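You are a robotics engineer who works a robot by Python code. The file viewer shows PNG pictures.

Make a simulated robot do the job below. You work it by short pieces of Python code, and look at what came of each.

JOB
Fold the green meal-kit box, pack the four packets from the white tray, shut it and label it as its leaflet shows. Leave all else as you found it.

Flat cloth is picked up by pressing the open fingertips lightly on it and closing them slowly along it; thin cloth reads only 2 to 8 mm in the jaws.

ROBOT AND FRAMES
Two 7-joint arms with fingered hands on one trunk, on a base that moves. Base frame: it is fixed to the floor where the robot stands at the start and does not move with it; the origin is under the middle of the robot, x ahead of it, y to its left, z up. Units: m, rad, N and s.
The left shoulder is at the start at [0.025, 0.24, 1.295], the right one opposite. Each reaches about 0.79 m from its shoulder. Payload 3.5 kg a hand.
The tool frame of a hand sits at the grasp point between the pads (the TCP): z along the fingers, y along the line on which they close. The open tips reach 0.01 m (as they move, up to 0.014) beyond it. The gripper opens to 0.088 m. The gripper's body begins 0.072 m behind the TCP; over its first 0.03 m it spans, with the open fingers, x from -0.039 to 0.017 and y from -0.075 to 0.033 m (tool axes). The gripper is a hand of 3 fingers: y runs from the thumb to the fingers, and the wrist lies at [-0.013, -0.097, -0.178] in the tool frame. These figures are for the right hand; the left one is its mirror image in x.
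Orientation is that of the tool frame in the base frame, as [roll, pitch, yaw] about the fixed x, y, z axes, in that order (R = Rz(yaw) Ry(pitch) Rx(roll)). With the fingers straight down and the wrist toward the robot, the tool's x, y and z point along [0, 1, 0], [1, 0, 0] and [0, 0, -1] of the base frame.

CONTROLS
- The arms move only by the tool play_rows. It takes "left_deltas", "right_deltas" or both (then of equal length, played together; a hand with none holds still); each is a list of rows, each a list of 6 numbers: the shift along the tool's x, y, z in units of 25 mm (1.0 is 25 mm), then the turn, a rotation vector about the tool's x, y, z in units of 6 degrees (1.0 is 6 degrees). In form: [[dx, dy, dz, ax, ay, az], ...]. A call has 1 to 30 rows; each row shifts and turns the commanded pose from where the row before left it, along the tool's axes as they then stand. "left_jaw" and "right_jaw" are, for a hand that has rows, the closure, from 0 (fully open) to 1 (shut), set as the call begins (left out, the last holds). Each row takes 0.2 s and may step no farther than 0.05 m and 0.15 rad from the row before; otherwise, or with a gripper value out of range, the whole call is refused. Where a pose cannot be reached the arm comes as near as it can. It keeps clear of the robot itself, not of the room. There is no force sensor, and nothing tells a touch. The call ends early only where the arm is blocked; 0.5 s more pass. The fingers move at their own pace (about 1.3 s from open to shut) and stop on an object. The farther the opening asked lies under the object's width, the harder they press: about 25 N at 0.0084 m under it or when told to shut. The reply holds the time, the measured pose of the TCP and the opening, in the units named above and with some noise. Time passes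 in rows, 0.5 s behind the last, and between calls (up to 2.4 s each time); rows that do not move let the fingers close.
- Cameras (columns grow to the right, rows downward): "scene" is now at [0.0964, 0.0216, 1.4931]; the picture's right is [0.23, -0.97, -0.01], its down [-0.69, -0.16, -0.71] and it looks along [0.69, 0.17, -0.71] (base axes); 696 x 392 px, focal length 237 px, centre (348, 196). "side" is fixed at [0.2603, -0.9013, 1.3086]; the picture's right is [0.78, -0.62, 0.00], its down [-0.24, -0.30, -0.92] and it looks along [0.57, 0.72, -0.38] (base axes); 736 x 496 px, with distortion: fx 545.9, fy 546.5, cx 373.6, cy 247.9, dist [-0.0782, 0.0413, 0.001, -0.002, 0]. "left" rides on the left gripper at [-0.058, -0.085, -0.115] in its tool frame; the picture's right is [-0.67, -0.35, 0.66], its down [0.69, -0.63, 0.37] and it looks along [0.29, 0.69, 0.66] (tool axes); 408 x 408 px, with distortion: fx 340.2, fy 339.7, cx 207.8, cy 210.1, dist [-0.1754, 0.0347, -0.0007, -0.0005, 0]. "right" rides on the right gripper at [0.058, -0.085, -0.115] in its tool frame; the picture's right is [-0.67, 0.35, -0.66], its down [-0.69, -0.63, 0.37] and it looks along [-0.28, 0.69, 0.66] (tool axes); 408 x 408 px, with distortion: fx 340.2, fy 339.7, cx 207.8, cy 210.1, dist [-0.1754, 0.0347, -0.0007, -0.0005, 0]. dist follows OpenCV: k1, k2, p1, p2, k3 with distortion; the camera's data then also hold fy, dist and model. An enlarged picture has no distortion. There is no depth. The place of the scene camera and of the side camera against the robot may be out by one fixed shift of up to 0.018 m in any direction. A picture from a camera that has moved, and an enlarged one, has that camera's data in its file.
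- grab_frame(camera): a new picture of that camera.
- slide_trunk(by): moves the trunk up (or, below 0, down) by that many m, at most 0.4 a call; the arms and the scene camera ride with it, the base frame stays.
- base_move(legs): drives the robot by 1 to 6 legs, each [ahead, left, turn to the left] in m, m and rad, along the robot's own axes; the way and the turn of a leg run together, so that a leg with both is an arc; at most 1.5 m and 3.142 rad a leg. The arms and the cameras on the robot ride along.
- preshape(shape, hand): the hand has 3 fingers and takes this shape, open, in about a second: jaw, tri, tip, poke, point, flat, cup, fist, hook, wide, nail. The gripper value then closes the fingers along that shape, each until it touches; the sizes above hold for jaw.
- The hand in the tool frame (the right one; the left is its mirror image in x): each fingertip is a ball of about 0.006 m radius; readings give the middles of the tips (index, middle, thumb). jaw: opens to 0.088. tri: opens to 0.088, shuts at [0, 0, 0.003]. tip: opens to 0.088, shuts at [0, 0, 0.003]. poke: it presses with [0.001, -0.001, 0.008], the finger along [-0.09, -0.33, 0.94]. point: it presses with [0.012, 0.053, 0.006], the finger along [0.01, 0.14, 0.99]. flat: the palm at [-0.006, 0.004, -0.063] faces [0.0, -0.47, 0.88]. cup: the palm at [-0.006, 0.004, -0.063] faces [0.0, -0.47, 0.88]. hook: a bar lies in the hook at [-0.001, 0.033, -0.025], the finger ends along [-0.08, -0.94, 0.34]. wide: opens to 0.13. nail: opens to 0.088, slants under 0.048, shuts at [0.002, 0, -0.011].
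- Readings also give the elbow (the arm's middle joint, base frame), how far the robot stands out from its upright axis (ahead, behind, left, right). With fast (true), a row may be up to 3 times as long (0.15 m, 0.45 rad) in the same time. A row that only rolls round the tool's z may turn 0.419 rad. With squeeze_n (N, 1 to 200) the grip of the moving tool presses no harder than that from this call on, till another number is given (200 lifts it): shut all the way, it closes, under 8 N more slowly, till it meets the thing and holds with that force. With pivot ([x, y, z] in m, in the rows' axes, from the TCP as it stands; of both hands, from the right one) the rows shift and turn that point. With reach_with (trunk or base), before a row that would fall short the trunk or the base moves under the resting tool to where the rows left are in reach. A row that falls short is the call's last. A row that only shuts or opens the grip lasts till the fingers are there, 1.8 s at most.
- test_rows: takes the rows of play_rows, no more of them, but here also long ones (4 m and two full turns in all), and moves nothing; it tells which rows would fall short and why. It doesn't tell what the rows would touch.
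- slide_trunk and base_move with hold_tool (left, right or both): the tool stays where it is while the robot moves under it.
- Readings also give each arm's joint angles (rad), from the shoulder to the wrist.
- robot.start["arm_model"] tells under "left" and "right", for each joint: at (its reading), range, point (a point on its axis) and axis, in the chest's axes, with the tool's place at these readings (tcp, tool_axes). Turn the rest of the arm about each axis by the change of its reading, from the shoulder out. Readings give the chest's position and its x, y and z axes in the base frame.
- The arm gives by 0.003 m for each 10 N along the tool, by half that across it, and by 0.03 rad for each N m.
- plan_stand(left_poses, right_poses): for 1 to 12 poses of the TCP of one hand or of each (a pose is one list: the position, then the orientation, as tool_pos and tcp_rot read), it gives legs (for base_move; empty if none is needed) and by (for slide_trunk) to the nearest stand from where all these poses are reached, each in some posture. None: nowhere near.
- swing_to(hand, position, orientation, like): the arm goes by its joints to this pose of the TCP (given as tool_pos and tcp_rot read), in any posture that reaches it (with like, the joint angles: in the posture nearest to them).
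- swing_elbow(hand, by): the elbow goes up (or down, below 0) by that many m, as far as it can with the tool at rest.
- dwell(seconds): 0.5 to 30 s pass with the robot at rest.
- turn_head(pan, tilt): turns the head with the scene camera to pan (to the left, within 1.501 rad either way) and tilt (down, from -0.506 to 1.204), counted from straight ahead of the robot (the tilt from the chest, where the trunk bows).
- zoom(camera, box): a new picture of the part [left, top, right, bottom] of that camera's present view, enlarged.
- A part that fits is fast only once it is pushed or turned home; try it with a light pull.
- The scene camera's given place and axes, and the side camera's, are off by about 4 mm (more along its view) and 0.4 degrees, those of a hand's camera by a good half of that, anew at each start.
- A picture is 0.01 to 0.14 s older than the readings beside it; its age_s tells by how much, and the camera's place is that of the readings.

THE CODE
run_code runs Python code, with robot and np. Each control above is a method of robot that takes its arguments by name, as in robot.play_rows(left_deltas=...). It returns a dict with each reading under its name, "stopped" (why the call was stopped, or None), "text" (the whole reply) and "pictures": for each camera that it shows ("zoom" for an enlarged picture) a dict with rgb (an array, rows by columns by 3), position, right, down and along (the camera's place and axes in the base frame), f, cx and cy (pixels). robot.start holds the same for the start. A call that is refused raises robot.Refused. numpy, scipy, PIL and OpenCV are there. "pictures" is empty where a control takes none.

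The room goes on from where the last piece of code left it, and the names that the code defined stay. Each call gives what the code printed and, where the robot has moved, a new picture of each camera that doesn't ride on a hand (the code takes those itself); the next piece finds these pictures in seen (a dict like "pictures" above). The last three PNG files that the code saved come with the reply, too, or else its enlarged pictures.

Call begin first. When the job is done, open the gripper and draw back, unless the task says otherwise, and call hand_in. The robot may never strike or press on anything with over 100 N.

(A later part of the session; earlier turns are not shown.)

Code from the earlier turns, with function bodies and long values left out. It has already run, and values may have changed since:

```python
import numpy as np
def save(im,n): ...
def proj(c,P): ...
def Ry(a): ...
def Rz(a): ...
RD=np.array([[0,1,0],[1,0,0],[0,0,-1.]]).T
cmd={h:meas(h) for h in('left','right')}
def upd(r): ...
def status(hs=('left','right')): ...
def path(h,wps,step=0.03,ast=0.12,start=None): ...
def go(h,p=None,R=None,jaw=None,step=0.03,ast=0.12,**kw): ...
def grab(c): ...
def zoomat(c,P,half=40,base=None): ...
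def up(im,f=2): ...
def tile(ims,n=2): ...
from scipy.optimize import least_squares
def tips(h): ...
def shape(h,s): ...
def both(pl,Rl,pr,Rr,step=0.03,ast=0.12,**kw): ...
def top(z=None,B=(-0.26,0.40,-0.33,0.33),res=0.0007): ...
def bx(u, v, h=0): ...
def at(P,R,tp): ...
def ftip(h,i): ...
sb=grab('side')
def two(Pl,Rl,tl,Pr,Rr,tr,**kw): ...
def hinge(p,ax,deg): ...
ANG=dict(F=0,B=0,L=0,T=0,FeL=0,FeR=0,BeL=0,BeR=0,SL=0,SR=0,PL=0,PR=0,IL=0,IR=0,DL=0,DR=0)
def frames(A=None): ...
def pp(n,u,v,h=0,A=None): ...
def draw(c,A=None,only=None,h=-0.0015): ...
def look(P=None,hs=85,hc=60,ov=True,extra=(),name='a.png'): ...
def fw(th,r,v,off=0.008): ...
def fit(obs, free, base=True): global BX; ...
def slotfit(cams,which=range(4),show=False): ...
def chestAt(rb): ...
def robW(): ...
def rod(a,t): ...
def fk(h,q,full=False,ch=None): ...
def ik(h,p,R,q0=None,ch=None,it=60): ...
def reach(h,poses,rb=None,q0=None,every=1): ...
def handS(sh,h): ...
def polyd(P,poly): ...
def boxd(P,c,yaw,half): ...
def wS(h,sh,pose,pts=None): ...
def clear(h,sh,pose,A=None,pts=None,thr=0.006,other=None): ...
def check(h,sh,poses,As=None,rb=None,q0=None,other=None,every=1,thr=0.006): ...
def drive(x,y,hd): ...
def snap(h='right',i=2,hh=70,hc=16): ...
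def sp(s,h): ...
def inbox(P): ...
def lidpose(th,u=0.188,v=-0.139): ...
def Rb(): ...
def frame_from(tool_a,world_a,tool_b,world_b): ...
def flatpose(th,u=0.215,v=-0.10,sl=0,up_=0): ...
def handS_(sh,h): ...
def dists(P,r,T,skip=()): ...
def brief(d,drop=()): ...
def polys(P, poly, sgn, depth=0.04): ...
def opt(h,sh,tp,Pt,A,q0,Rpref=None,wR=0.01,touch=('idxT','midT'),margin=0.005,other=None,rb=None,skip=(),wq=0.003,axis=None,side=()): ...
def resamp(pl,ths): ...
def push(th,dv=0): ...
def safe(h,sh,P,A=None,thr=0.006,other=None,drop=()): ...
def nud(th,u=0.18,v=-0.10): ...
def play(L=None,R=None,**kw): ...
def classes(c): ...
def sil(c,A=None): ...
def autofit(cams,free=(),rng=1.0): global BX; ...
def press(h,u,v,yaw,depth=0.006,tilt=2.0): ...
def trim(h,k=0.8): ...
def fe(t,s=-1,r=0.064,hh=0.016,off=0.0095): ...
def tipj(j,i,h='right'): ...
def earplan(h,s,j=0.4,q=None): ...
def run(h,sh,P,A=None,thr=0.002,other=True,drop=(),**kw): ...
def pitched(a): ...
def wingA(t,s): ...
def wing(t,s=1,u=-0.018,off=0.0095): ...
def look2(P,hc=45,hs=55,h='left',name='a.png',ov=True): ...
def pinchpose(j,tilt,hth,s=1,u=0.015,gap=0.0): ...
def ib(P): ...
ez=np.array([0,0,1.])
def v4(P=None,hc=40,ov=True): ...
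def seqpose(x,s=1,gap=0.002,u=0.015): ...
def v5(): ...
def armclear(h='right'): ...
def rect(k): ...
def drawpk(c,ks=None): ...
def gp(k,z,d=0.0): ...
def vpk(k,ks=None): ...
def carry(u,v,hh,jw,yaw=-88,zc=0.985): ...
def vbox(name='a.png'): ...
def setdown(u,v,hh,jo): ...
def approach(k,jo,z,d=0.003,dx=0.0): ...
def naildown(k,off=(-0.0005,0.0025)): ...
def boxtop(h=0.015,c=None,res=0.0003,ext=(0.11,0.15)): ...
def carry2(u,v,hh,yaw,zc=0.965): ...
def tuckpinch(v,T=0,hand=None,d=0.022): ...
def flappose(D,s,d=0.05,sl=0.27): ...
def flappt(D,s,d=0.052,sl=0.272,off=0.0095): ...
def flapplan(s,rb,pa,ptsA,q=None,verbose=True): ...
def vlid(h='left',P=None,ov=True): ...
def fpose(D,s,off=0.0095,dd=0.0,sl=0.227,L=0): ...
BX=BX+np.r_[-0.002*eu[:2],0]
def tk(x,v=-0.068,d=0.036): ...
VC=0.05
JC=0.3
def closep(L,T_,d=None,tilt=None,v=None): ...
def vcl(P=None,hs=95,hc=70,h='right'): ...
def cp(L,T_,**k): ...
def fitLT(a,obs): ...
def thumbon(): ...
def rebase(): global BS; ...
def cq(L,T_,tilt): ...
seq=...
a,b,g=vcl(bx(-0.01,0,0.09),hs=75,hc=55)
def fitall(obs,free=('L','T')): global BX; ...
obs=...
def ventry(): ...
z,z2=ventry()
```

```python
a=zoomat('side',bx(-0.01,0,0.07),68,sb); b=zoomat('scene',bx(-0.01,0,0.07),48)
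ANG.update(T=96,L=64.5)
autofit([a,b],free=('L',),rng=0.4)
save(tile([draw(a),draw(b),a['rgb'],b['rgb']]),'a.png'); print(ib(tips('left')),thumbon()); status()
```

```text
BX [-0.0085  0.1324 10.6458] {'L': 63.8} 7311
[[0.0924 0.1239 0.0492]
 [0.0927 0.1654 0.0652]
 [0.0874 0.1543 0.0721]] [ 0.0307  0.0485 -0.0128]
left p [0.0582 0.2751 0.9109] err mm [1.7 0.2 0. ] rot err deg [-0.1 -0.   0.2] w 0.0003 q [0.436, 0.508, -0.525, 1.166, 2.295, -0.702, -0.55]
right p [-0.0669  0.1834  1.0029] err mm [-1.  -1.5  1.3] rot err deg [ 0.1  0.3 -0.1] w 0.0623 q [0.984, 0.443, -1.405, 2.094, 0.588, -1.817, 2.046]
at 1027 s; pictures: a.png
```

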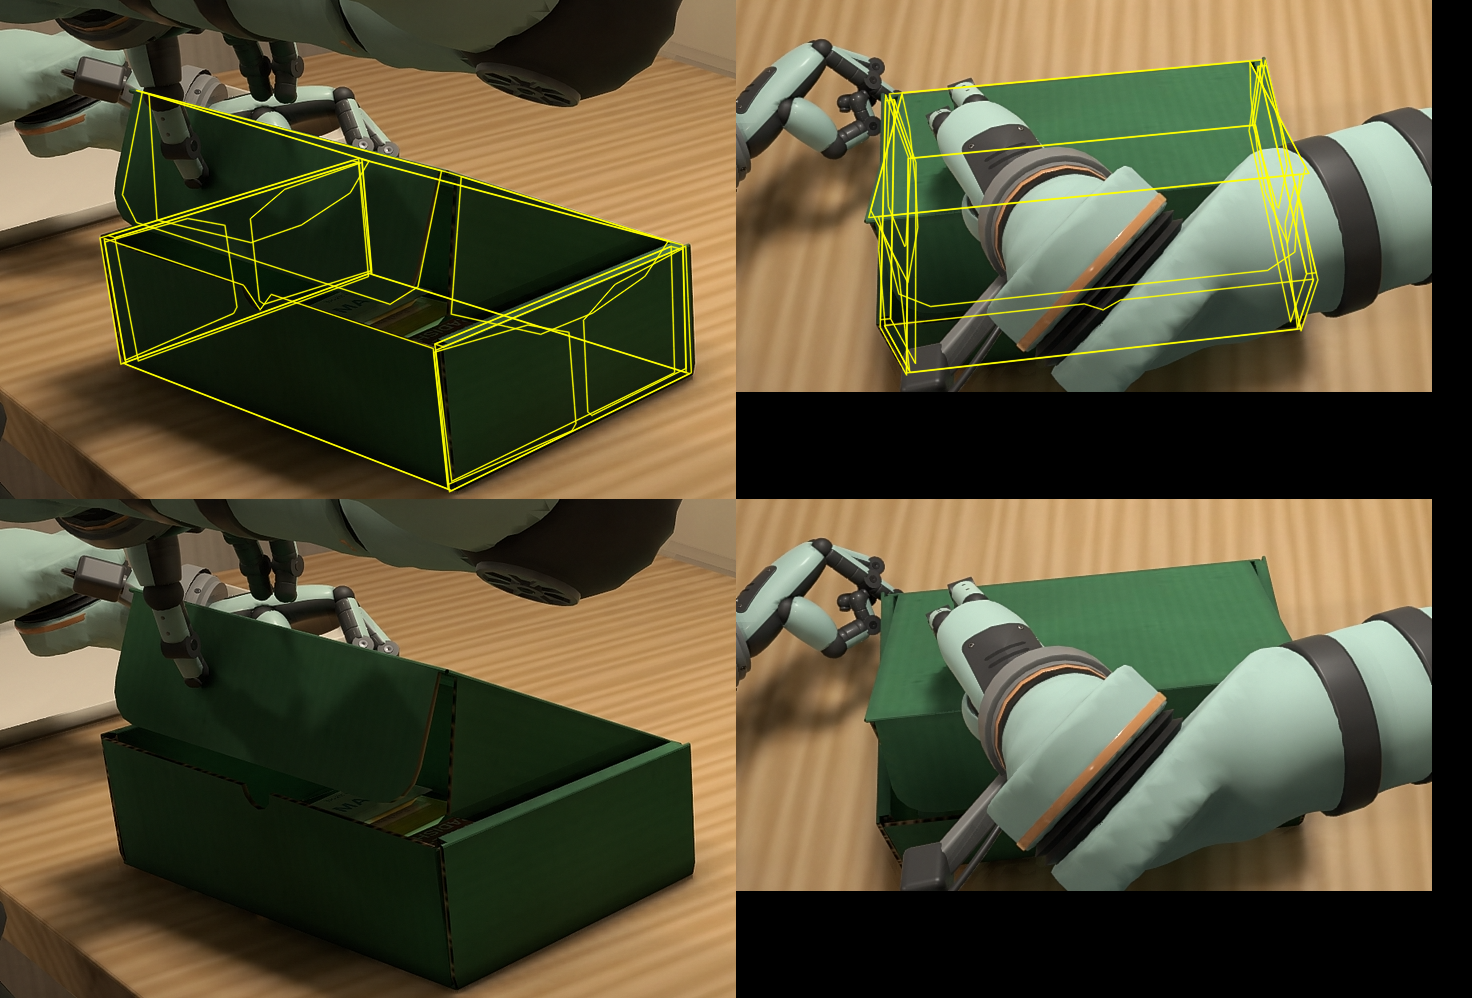

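```python
eu=Rb()@np.array([1,0,0.]); ev=Rb()@np.array([0,1,0.])
go('right',cmd['right'][0]+0.005*eu-0.001*ez,step=0.002)
ANG.update(T=102,L=64.5); print(ib(tips('left'))[0],thumbon()); z,z2=ventry()
```

```text
right p [-0.0607  0.1831  1.0012] err mm [ 0.2 -2.6  0.6] rot err deg [0.  0.4 0. ] w 0.0612 q [0.991, 0.447, -1.403, 2.075, 0.585, -1.789, 2.032]
[0.0924 0.1237 0.0493] [ 0.0266  0.0478 -0.0087]
at 1028 s; pictures: scene, side, a.png
```

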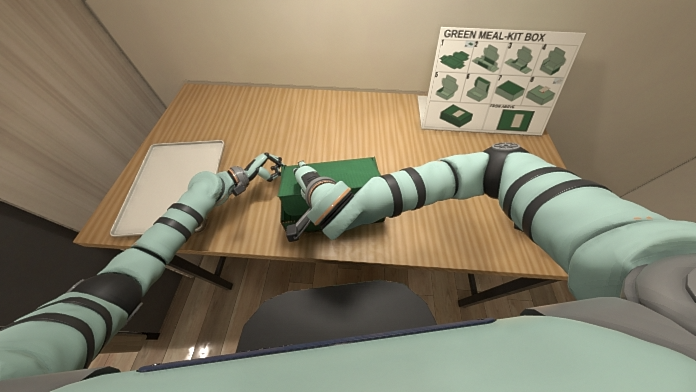

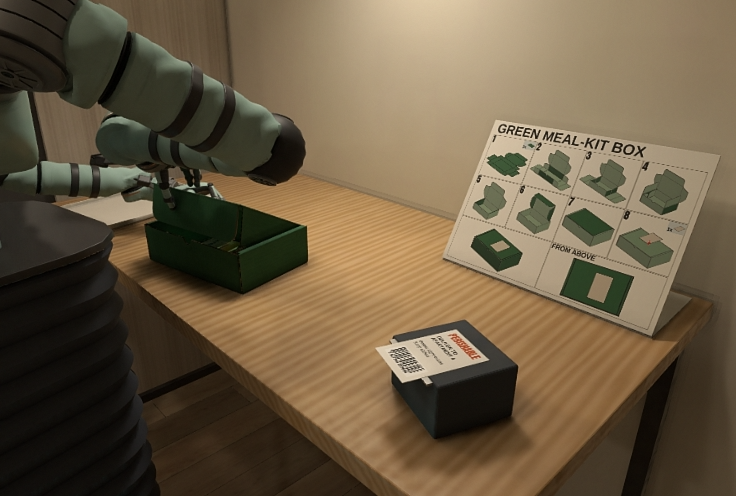

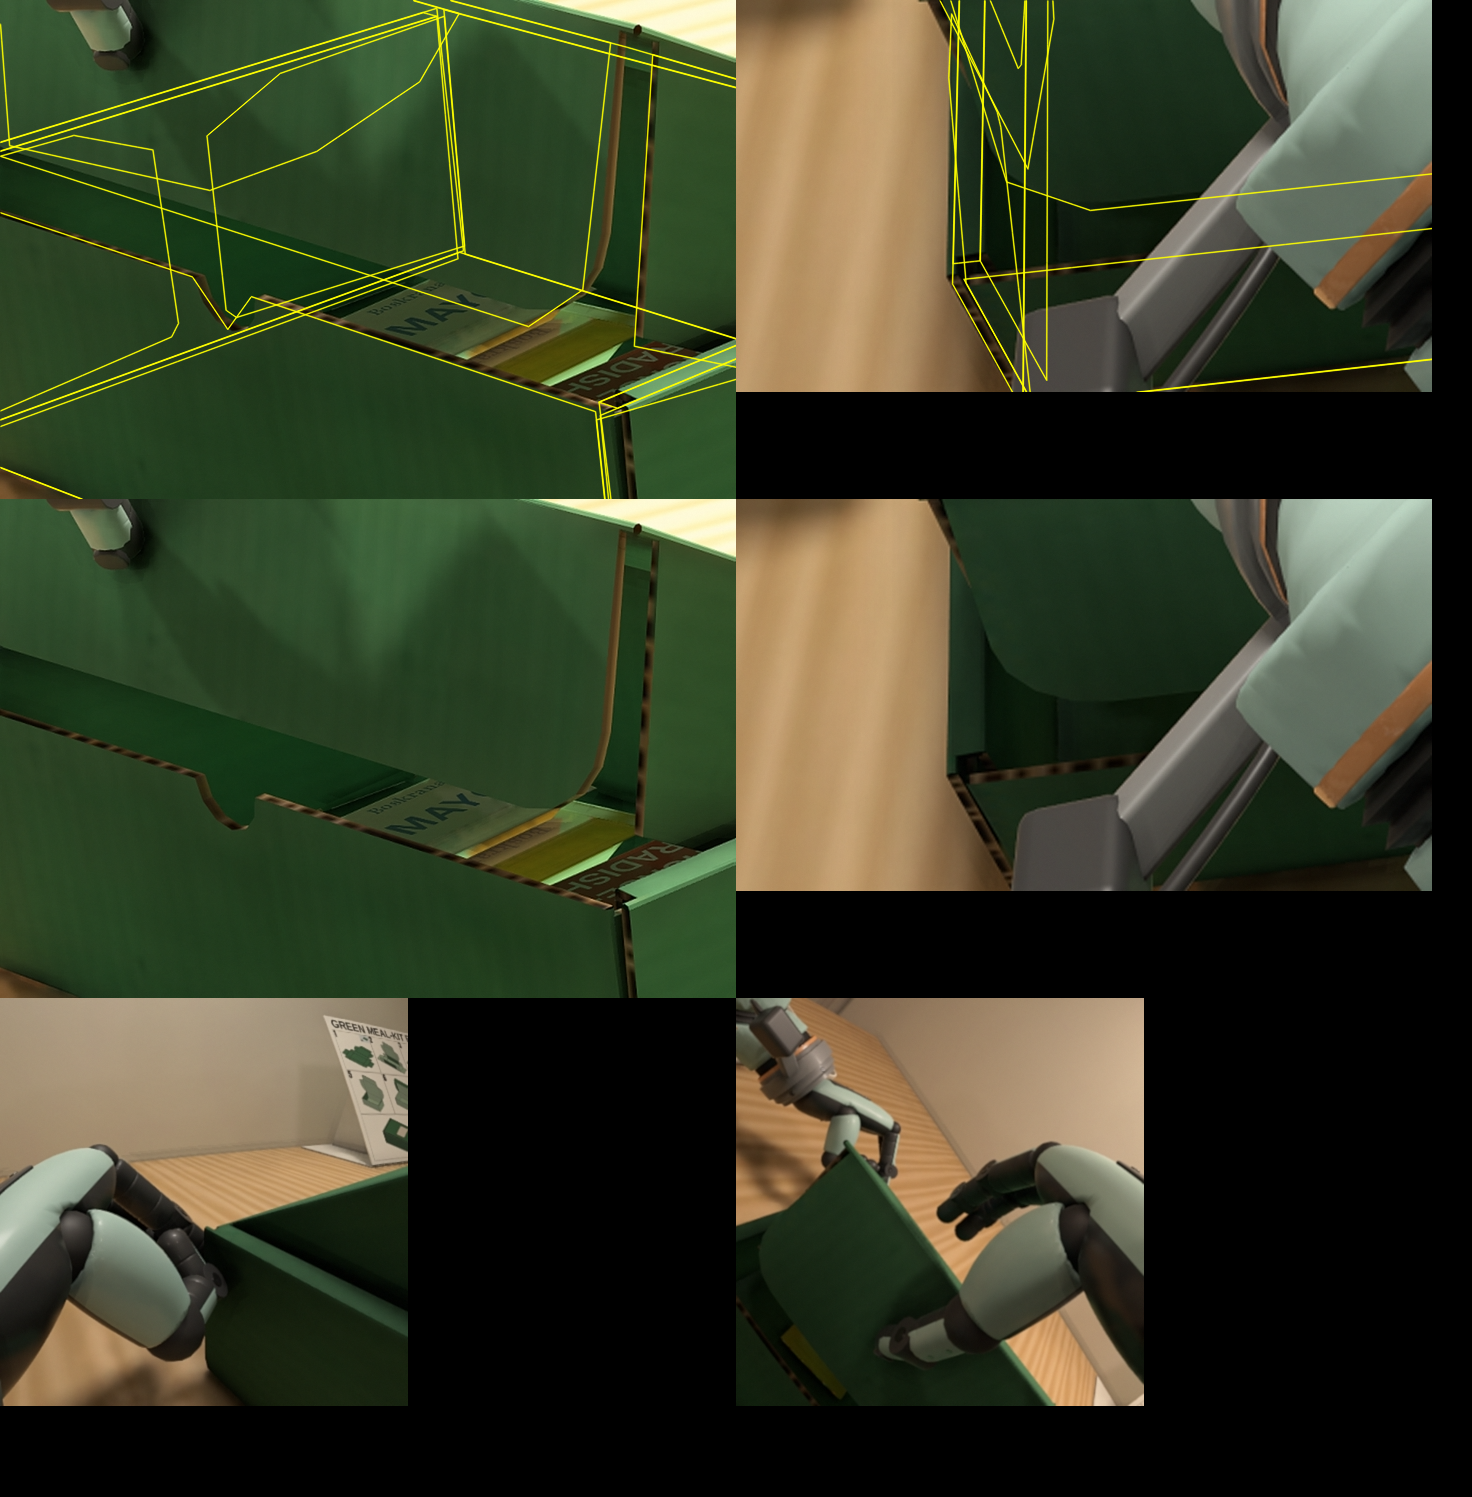

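```python
ANG.update(T=104.5,L=63.6); rebase()
seq=[(L,np.interp(L,[63.6,74],[104.5,103]),BS['tilt']-(L-63.6)*0.1) for L in np.linspace(65,74,7)]
play(R=[cq(*s_) for s_ in seq]); ANG.update(L=74,T=103)
print(ib(tips('right')),thumbon()); z,z2=ventry()
```

```text
right p [-0.0681  0.1831  0.9708] err mm [ 0.1 -1.5 -0.2] rot err deg [-0.   0.3  0. ] w 0.0626 q [0.963, 0.44, -1.463, 2.037, 0.518, -1.733, 2.042]
[[-0.0167  0.0777  0.1182]
 [-0.0122  0.0635  0.1178]
 [-0.0816  0.0507  0.0955]] [ 0.0287  0.0507 -0.0091]
at 1030 s; pictures: scene, side, a.png
```

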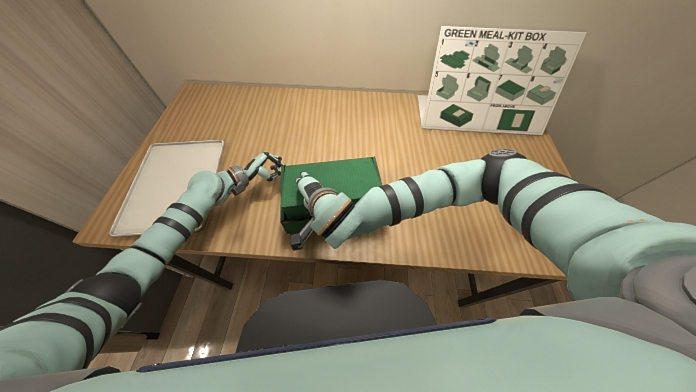

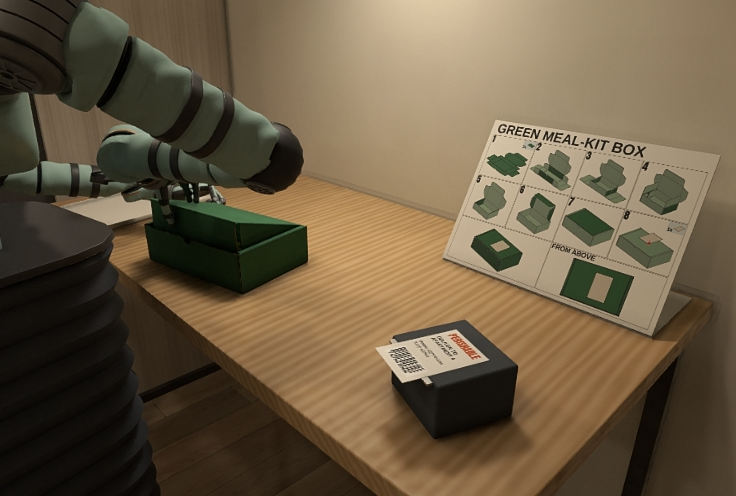

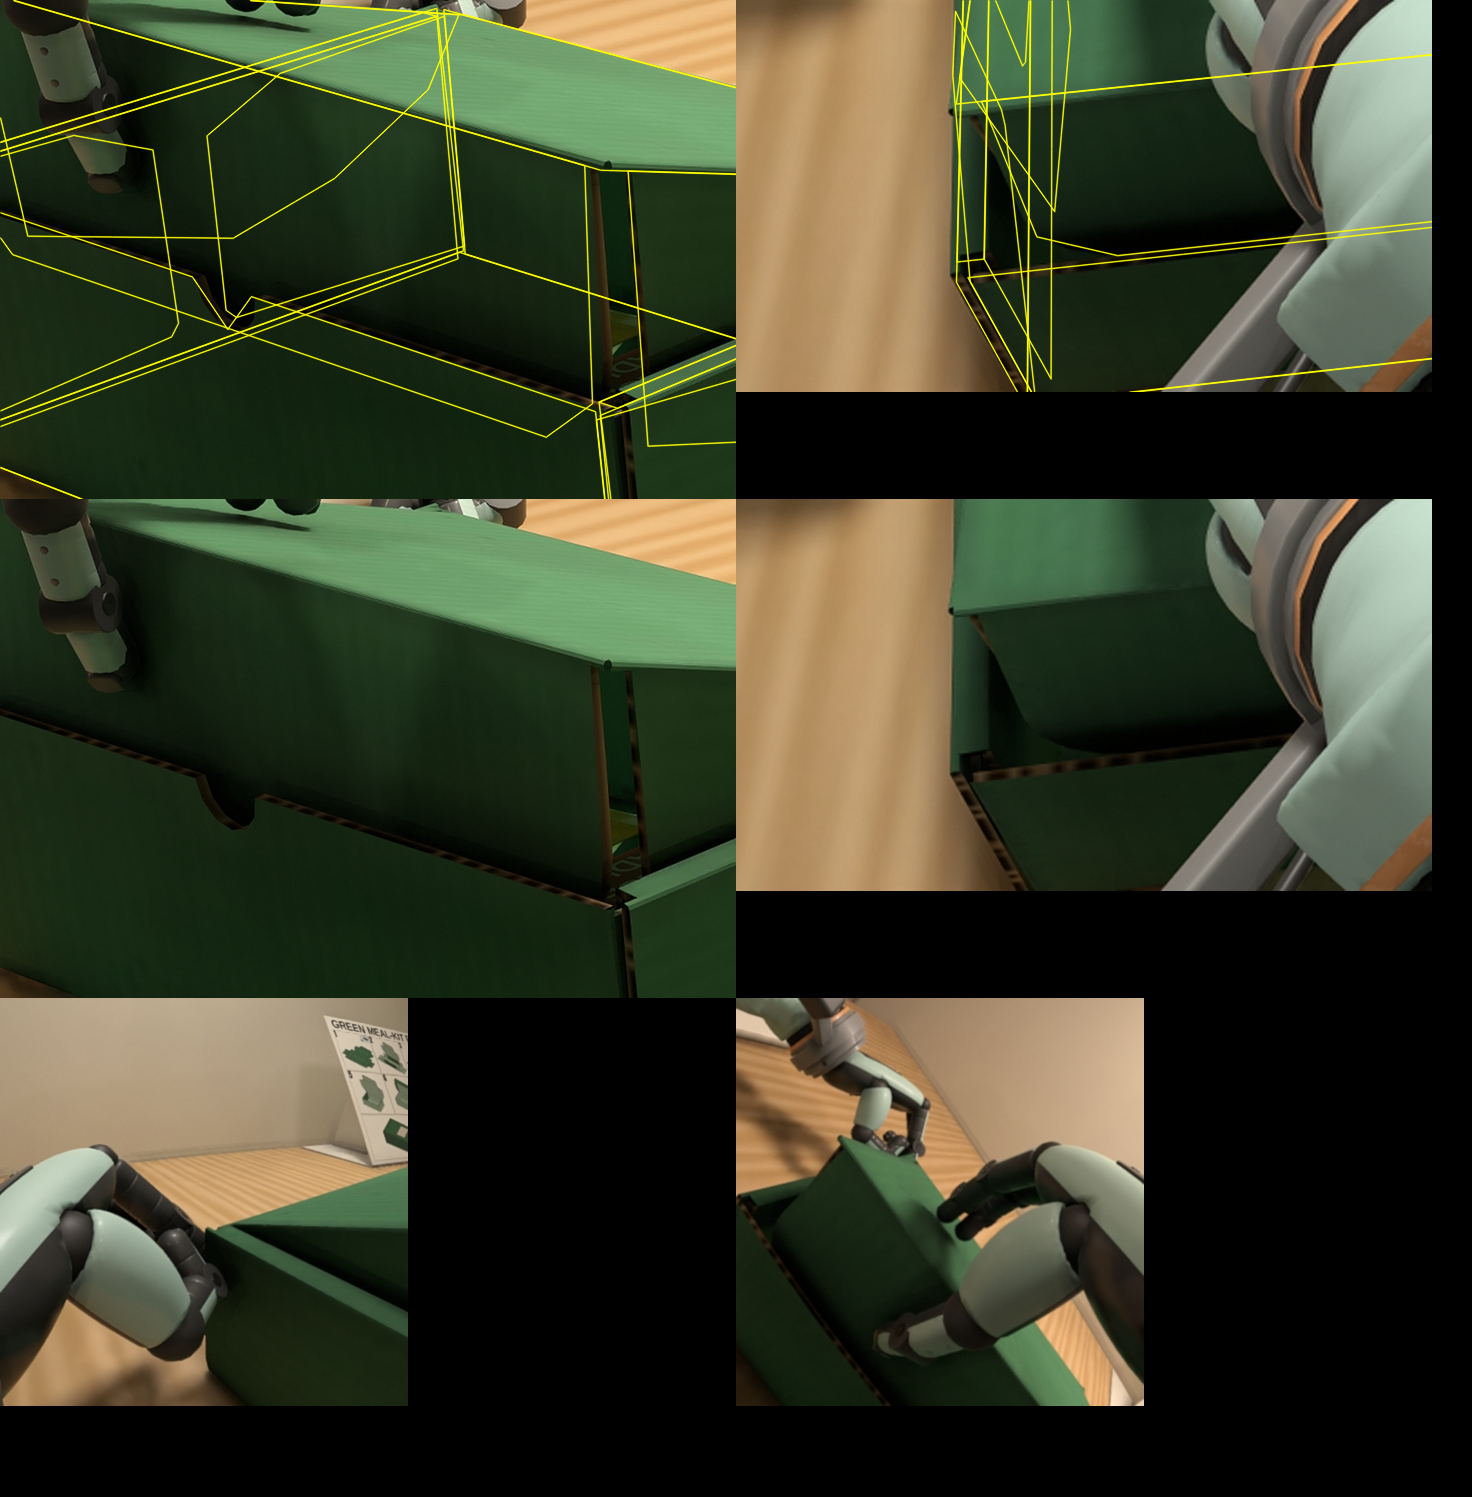

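```python
import inspect
status()
print(ib(tips('right')), ib(tips('left')))
a,b,g=vcl(bx(0,0,0.08))
print(BS, JC, VC)
```

```text
left p [0.0586 0.2736 0.9119] err mm [ 2.  -1.2  1. ] rot err deg [-0.1 -0.   0.2] w 0.0003 q [0.438, 0.511, -0.527, 1.175, 2.292, -0.696, -0.545]
right p [-0.0681  0.1831  0.9708] err mm [ 0.1 -1.5 -0.2] rot err deg [-0.   0.3  0. ] w 0.0626 q [0.963, 0.44, -1.463, 2.037, 0.518, -1.733, 2.042]
[[-0.0167  0.0777  0.1182]
 [-0.0122  0.0635  0.1178]
 [-0.0816  0.0507  0.0955]] [[0.0908 0.1231 0.0496]
 [0.0928 0.1639 0.0662]
 [0.0875 0.1528 0.0731]]
{'L': 63.6, 'T': 104.5, 'd': np.float64(0.0289), 'off': np.float64(-0.01), 'c': array([-0.0908,  0.1683,  0.987 ]), 'tilt': np.float64(18.999999999999996)} 0.3 0.05
at 1030 s; pictures: a.png
```

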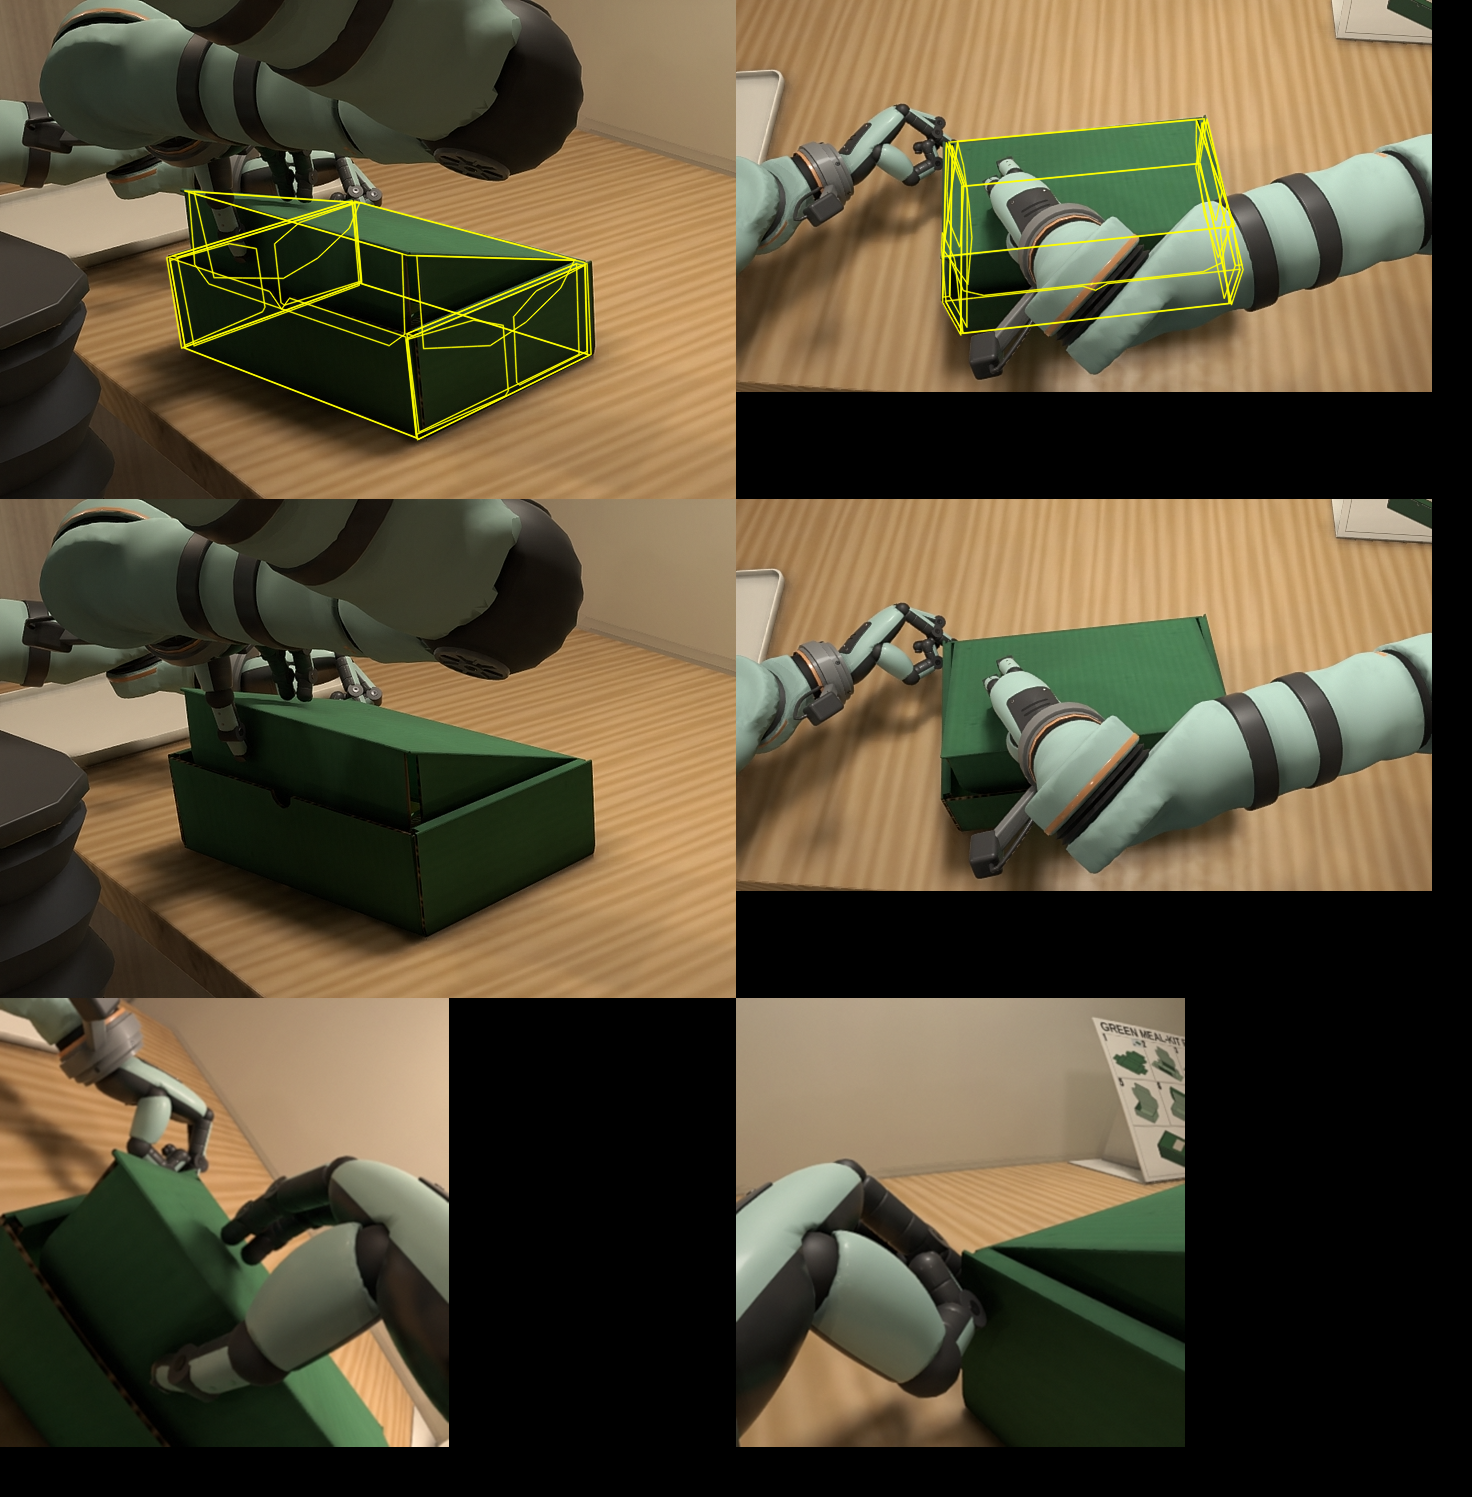

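```python
def lidoff(P,L):
    T=frames({'L':L,'T':ANG['T']})['L']; return np.round((np.atleast_2d(P)-T[:3,3])@T[:3,:3],4)
print(lidoff(tips('right'),74))
rebase(); print(BS)
for L,T_,t in [(74,103,18),(75,102.5,15),(76,102,13),(76.5,102,12),(77,102,11),(77,102,10)]:
    p,R=cq(L,T_,t); tp=np.array([p+R@tipj(JC,i) for i in range(3)])
    print(L,t,ib(tp).tolist(),lidoff(tp,L)[:,2])
for j in (0,0.1,0.2,0.3): print(j,[tipj(j,i) for i in range(3)])
```

```text
[[ 0.2749  0.0777 -0.013 ]
 [ 0.2705  0.0635 -0.014 ]
 [ 0.3299  0.0507  0.0282]]
{'L': 74, 'T': 103, 'd': np.float64(0.0287), 'off': np.float64(-0.0091), 'c': array([-0.0981,  0.1669,  0.958 ]), 'tilt': np.float64(17.959999999999994)}
74 18 [[-0.0178, 0.079, 0.1185], [-0.0122, 0.0662, 0.118], [-0.0817, 0.0504, 0.0965]] [-0.013  -0.0142  0.0272]
75 15 [[-0.0174, 0.0794, 0.1123], [-0.0118, 0.0665, 0.1118], [-0.0823, 0.0504, 0.094]] [-0.0091 -0.0102  0.0268]
76 13 [[-0.0174, 0.0796, 0.1072], [-0.0118, 0.0667, 0.1066], [-0.0828, 0.0504, 0.0914]] [-0.0062 -0.0072  0.0265]
76.5 12 [[-0.0173, 0.0797, 0.1046], [-0.0117, 0.0668, 0.104], [-0.083, 0.0504, 0.09]] [-0.0047 -0.0056  0.0264]
77 11 [[-0.0172, 0.0797, 0.102], [-0.0116, 0.0669, 0.1014], [-0.0831, 0.0504, 0.0887]] [-0.0032 -0.004   0.0262]
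77 10 [[-0.0169, 0.0798, 0.1008], [-0.0114, 0.0669, 0.1003], [-0.0831, 0.0504, 0.0888]] [-0.0021 -0.0029  0.0261]
0 [array([0.005, 0.049, 0.002]), array([-0.009,  0.05 ,  0.003]), array([ 0.   , -0.05 ,  0.001])]
0.1 [array([0.005 , 0.0447, 0.0021]), array([-0.009 ,  0.0456,  0.003 ]), array([ 0.    , -0.0457,  0.0012])]
0.2 [array([0.005 , 0.0404, 0.0022]), array([-0.009 ,  0.0412,  0.003 ]), array([ 0.    , -0.0414,  0.0014])]
0.3 [array([0.005 , 0.0361, 0.0023]), array([-0.009 ,  0.0368,  0.003 ]), array([ 0.    , -0.0371,  0.0016])]
at 1030 s; pictures: none, as the robot has not moved
```

```python
P=path('right',[cq(75,102.5,15),cq(75.5,102.5,12.5)],0.003,0.02)
play(R=P); status(['right']); print(ib(tips('right')))
z=zoomat('side',bx(-0.03,0.0,0.08),62,sb); g=grab('right')
save(tile([z['rgb'],draw(z),up(g['rgb'],1.2)]),'a.png')
```

```text
right p [-0.0684  0.1843  0.9669] err mm [-0.5 -0.7  3. ] rot err deg [ 0.4 -0.5 -0. ] w 0.0643 q [0.988, 0.426, -1.442, 2.004, 0.627, -1.723, 2.014]
right p [-0.0684  0.1843  0.9669] err mm [-0.5 -0.7  3. ] rot err deg [ 0.4 -0.5 -0. ] w 0.0643 q [0.988, 0.426, -1.442, 2.004, 0.627, -1.723, 2.014]
[[-0.0164  0.0793  0.1095]
 [-0.0116  0.0664  0.1113]
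 [-0.0846  0.0491  0.0939]]
at 1031 s; pictures: scene, side, a.png
```

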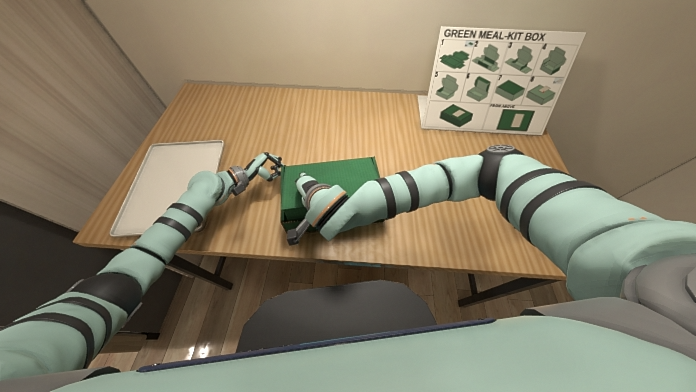

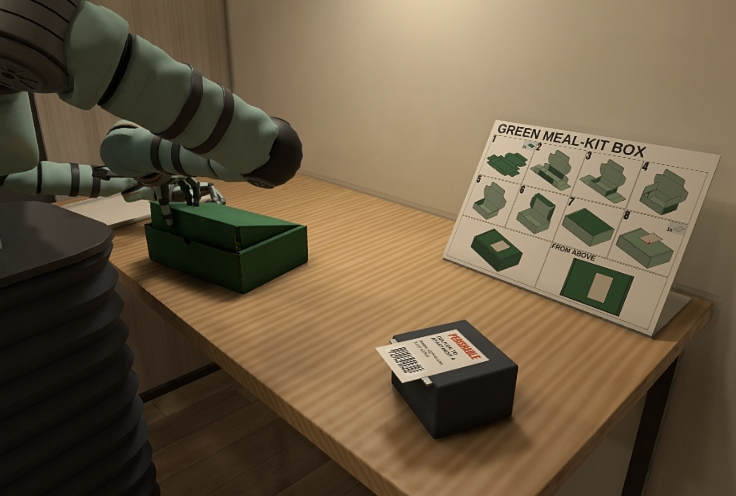

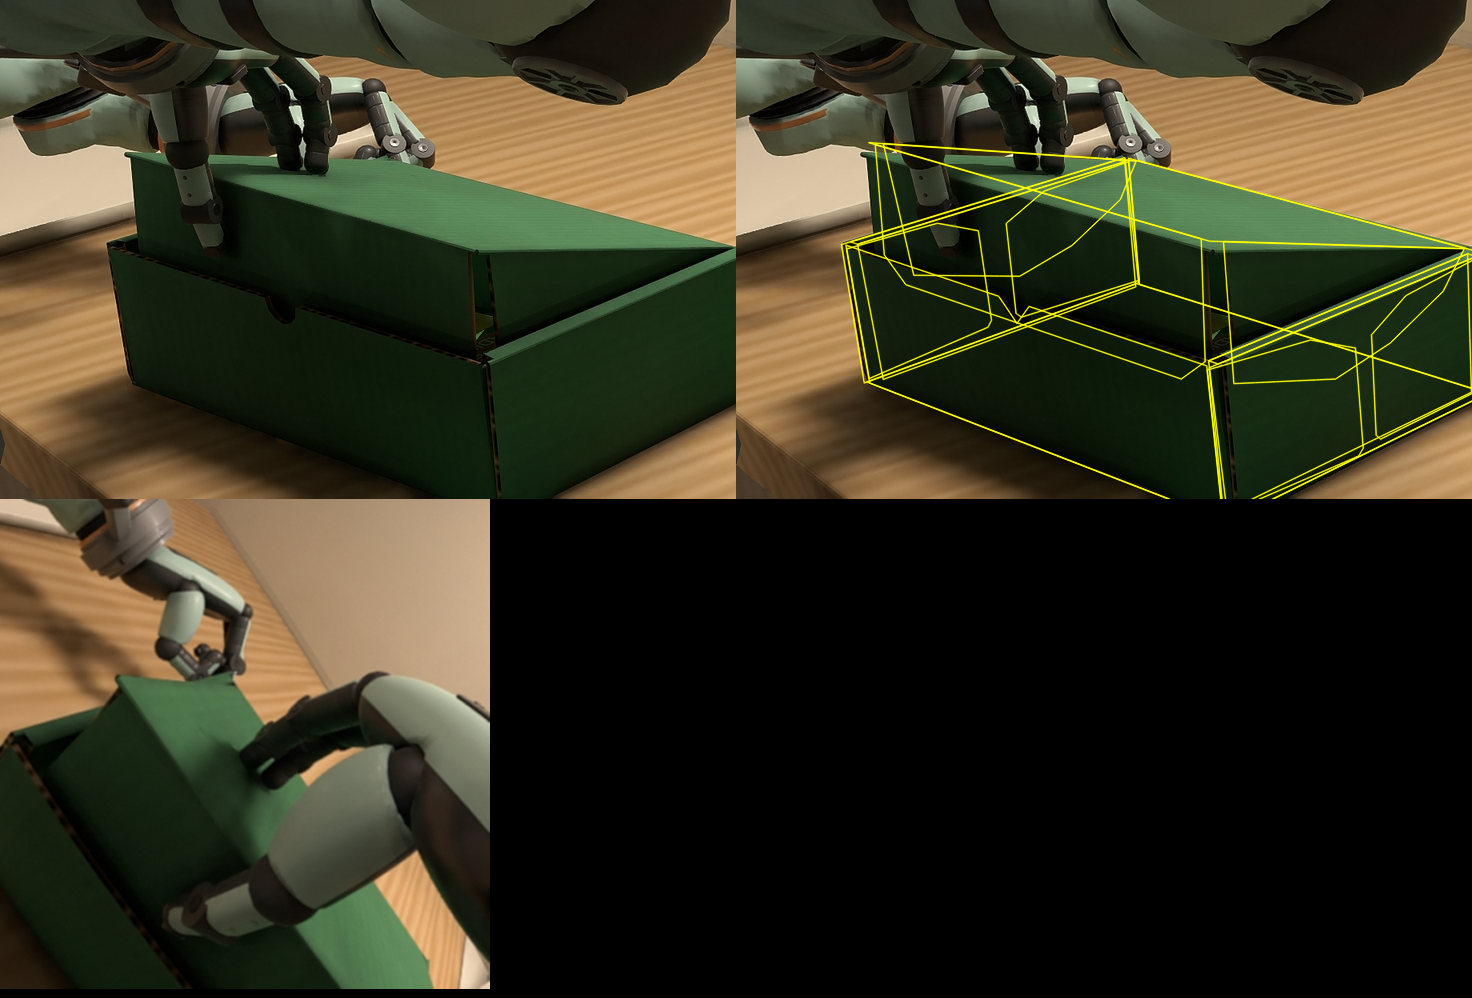

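```python
p,R=cmd['right']
f0=p+R@tipj(JC,1)
R2=Rb()@Rz(20)@Ry(-9)@RD
P=path('right',[at(f0,R2,tipj(0.0,1))],0.006,0.03)
print(len(P))
play(R=P,rj=0.0); upd(robot.dwell(seconds=0.5)); status(['right']); print(ib(tips('right')))
z=zoomat('side',bx(-0.03,0.0,0.08),62,sb); g=grab('right')
save(tile([z['rgb'],draw(z),up(g['rgb'],1.2)]),'a.png')
```

```text
3
right p [-0.078   0.1781  0.965 ] err mm [ 1.4 -0.1  0.9] rot err deg [ 0.2  0.2 -0.2] w 0.083 q [0.984, 0.431, -1.415, 2.023, 0.723, -1.754, 2.002]
right p [-0.0781  0.1778  0.9647] err mm [ 1.2 -0.4  0.6] rot err deg [ 0.2  0.2 -0.2] w 0.0829 q [0.983, 0.431, -1.417, 2.023, 0.723, -1.754, 2.002]
[[-0.0165  0.079   0.1083]
 [-0.0103  0.0655  0.1071]
 [-0.1066  0.0414  0.0942]]
at 1033 s; pictures: scene, side, a.png
```

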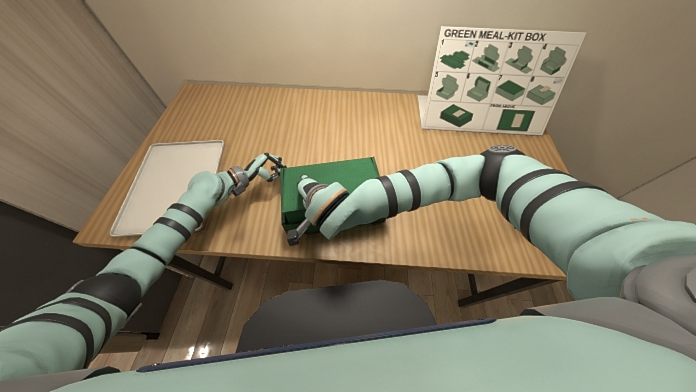

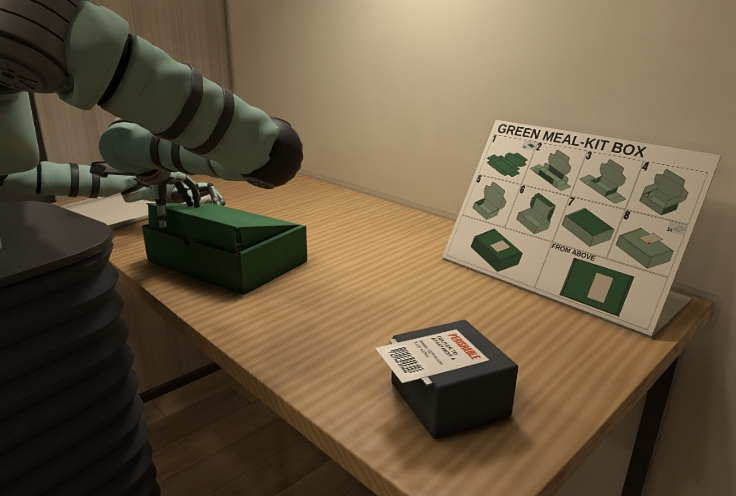

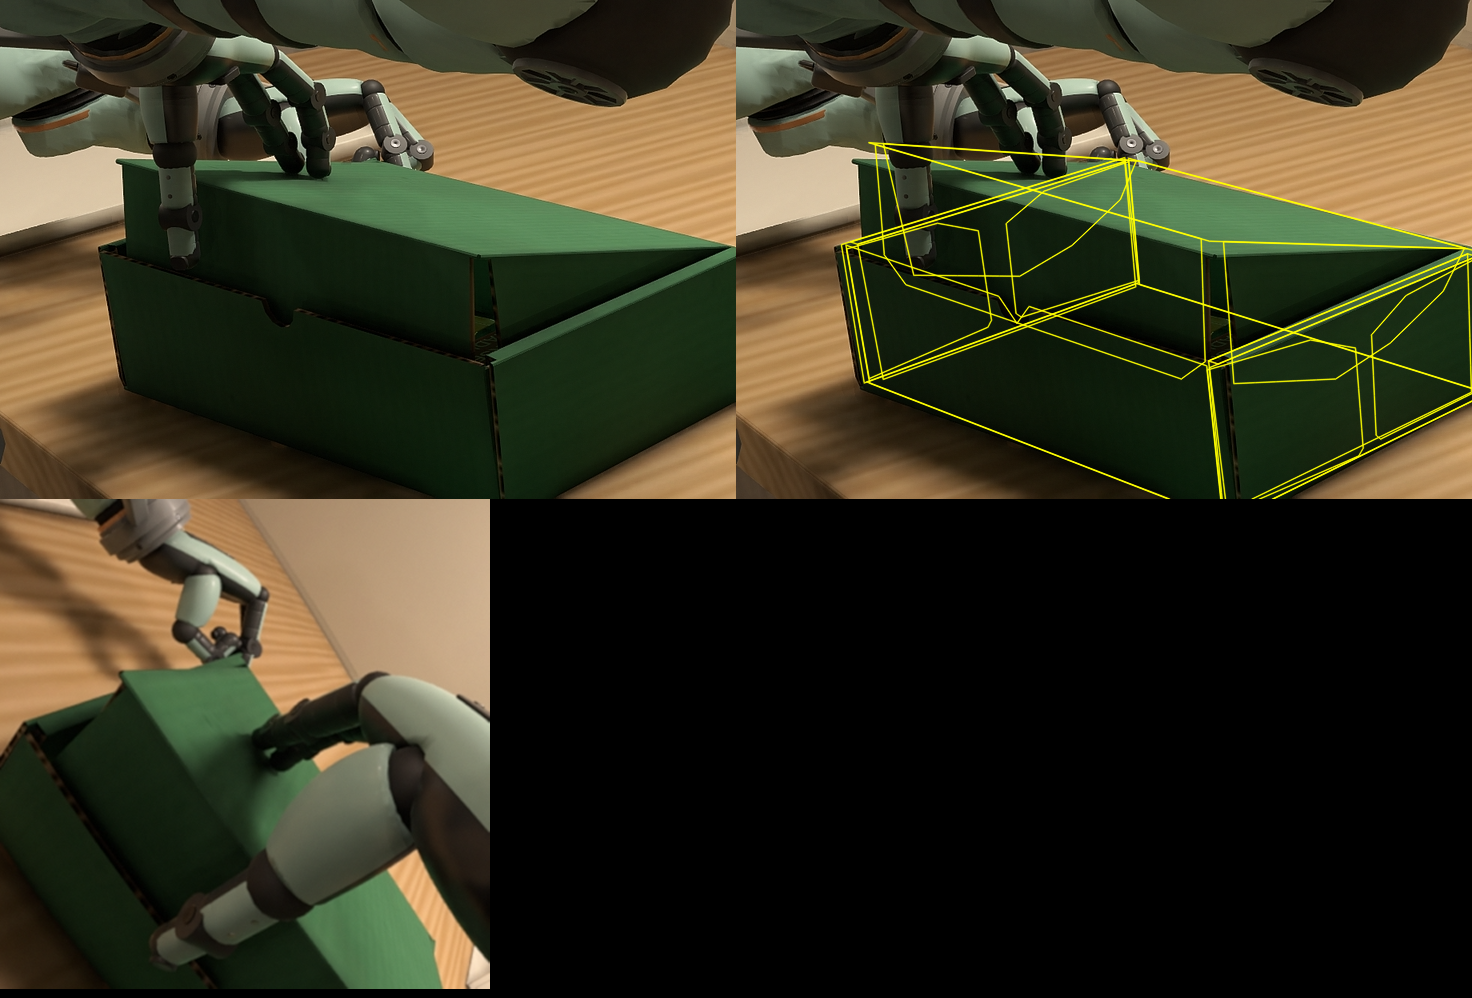

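```python
ANG['L']=76.5; ANG['T']=100
zs=zoomat('side',bx(0,0.0,0.06),75,sb); zc=zoomat('scene',bx(0,0,0.06),52)
r=autofit([zs,zc],['x','y','yaw','L'],None) if False else None
```

```text
at 1033 s; pictures: 1332_zoom.png, 1334_zoom.png
```

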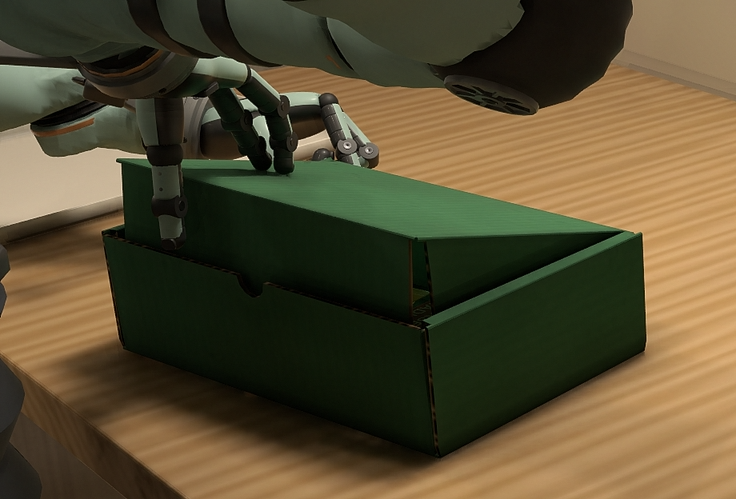

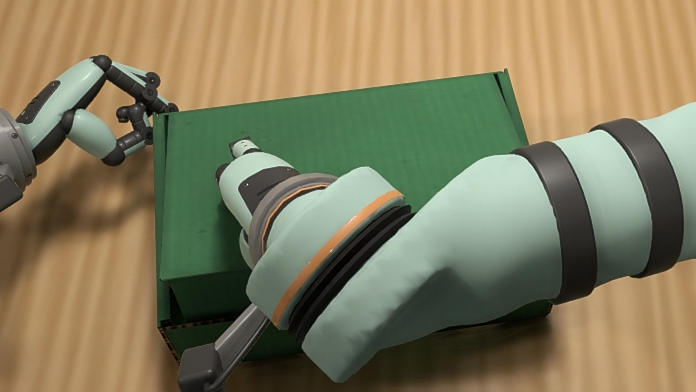

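```python
autofit([zs,zc],('L',),0.6)
print(ib(tips('right')), ib(tips('left'))[0])
save(tile([draw(zs),draw(zc)]),'a.png')
```

```text
BX [-0.0109  0.1308 13.1592] {'L': 76.0} 5640
[[-0.0103  0.0807  0.1083]
 [-0.0047  0.067   0.1071]
 [-0.102   0.0471  0.0942]] [0.0972 0.1218 0.0496]
at 1033 s; pictures: a.png
```

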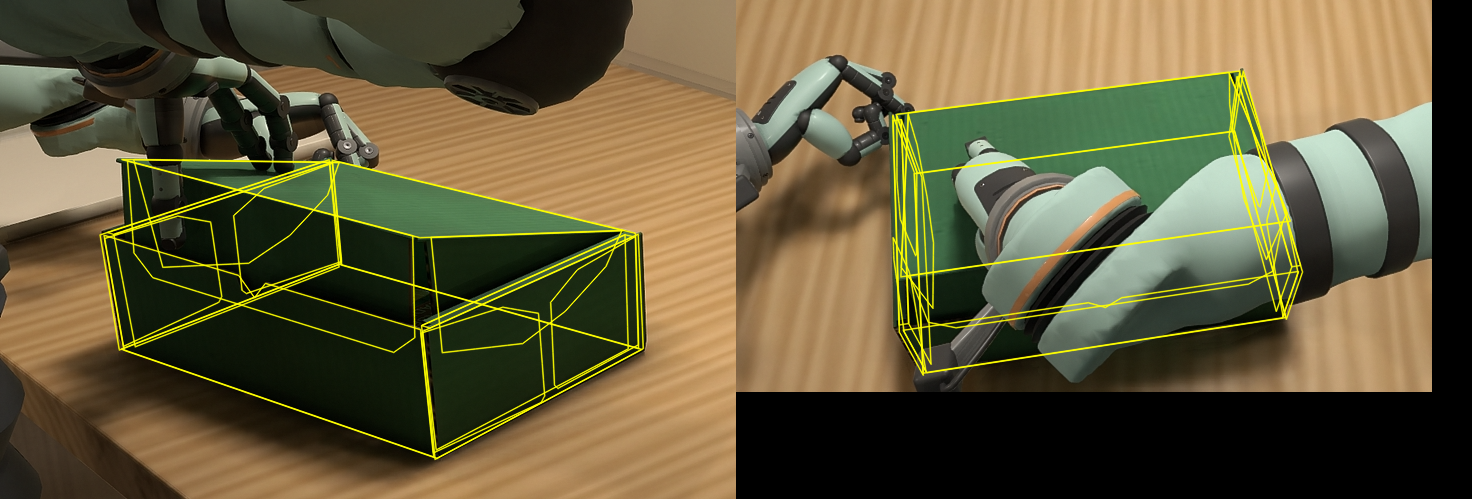

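```python
fo=lidoff(cmd['right'][0]+cmd['right'][1]@tipj(0.0,1),76)[0]; print(fo)
Rc=Rz(10.6458+20)
def lp(L,tilt,dz=0):
    return at(pp('L',fo[0],fo[1],fo[2],{'L':L})+np.array([0,0,dz]),Rc@Ry(-tilt)@RD,tipj(0.0,1))
for L,t in[(76,9),(79,7),(82,5),(85,3),(88,1),(91.5,0)]:
    p,R=lp(L,t); print(L,ib(np.array([p+R@tipj(0.0,i) for i in range(3)])).tolist())
P=path('right',[lp(79,7),lp(82,5),lp(85,3)],0.003,0.02)
play(R=P); status(['right']); print(ib(tips('right')))
ANG['L']=85;ANG['T']=95
z=zoomat('side',bx(-0.0,0.0,0.06),72,sb); g=grab('right')
save(tile([z['rgb'],draw(z),up(g['rgb'],1.2)]),'a.png')
```

```text
[ 0.2609  0.0682 -0.0096]
76 [[-0.0109, 0.0812, 0.1083], [-0.0057, 0.0682, 0.1075], [-0.1029, 0.047, 0.0938]]
79 [[-0.0126, 0.0812, 0.1034], [-0.0073, 0.0682, 0.1025], [-0.1049, 0.0469, 0.0923]]
82 [[-0.014, 0.0812, 0.0984], [-0.0087, 0.0682, 0.0975], [-0.1066, 0.0468, 0.0907]]
85 [[-0.0151, 0.0812, 0.0933], [-0.0099, 0.0682, 0.0923], [-0.1079, 0.0467, 0.0891]]
88 [[-0.0159, 0.0812, 0.0881], [-0.0108, 0.0682, 0.0872], [-0.1089, 0.0467, 0.0874]]
91.5 [[-0.0166, 0.0813, 0.0821], [-0.0114, 0.0682, 0.0811], [-0.1095, 0.0467, 0.0831]]
right p [-0.0818  0.1768  0.957 ] err mm [ 1.9 -0.3  2.8] rot err deg [ 0.2  0.  -0.3] w 0.0821 q [0.991, 0.417, -1.393, 1.984, 0.84, -1.752, 1.965]
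right p [-0.0818  0.1768  0.957 ] err mm [ 1.9 -0.3  2.8] rot err deg [ 0.2  0.  -0.3] w 0.0821 q [0.991, 0.417, -1.393, 1.984, 0.84, -1.752, 1.965]
[[-0.0155  0.08    0.0949]
 [-0.0081  0.0678  0.0951]
 [-0.1076  0.0461  0.0918]]
at 1035 s; pictures: scene, side, a.png
```

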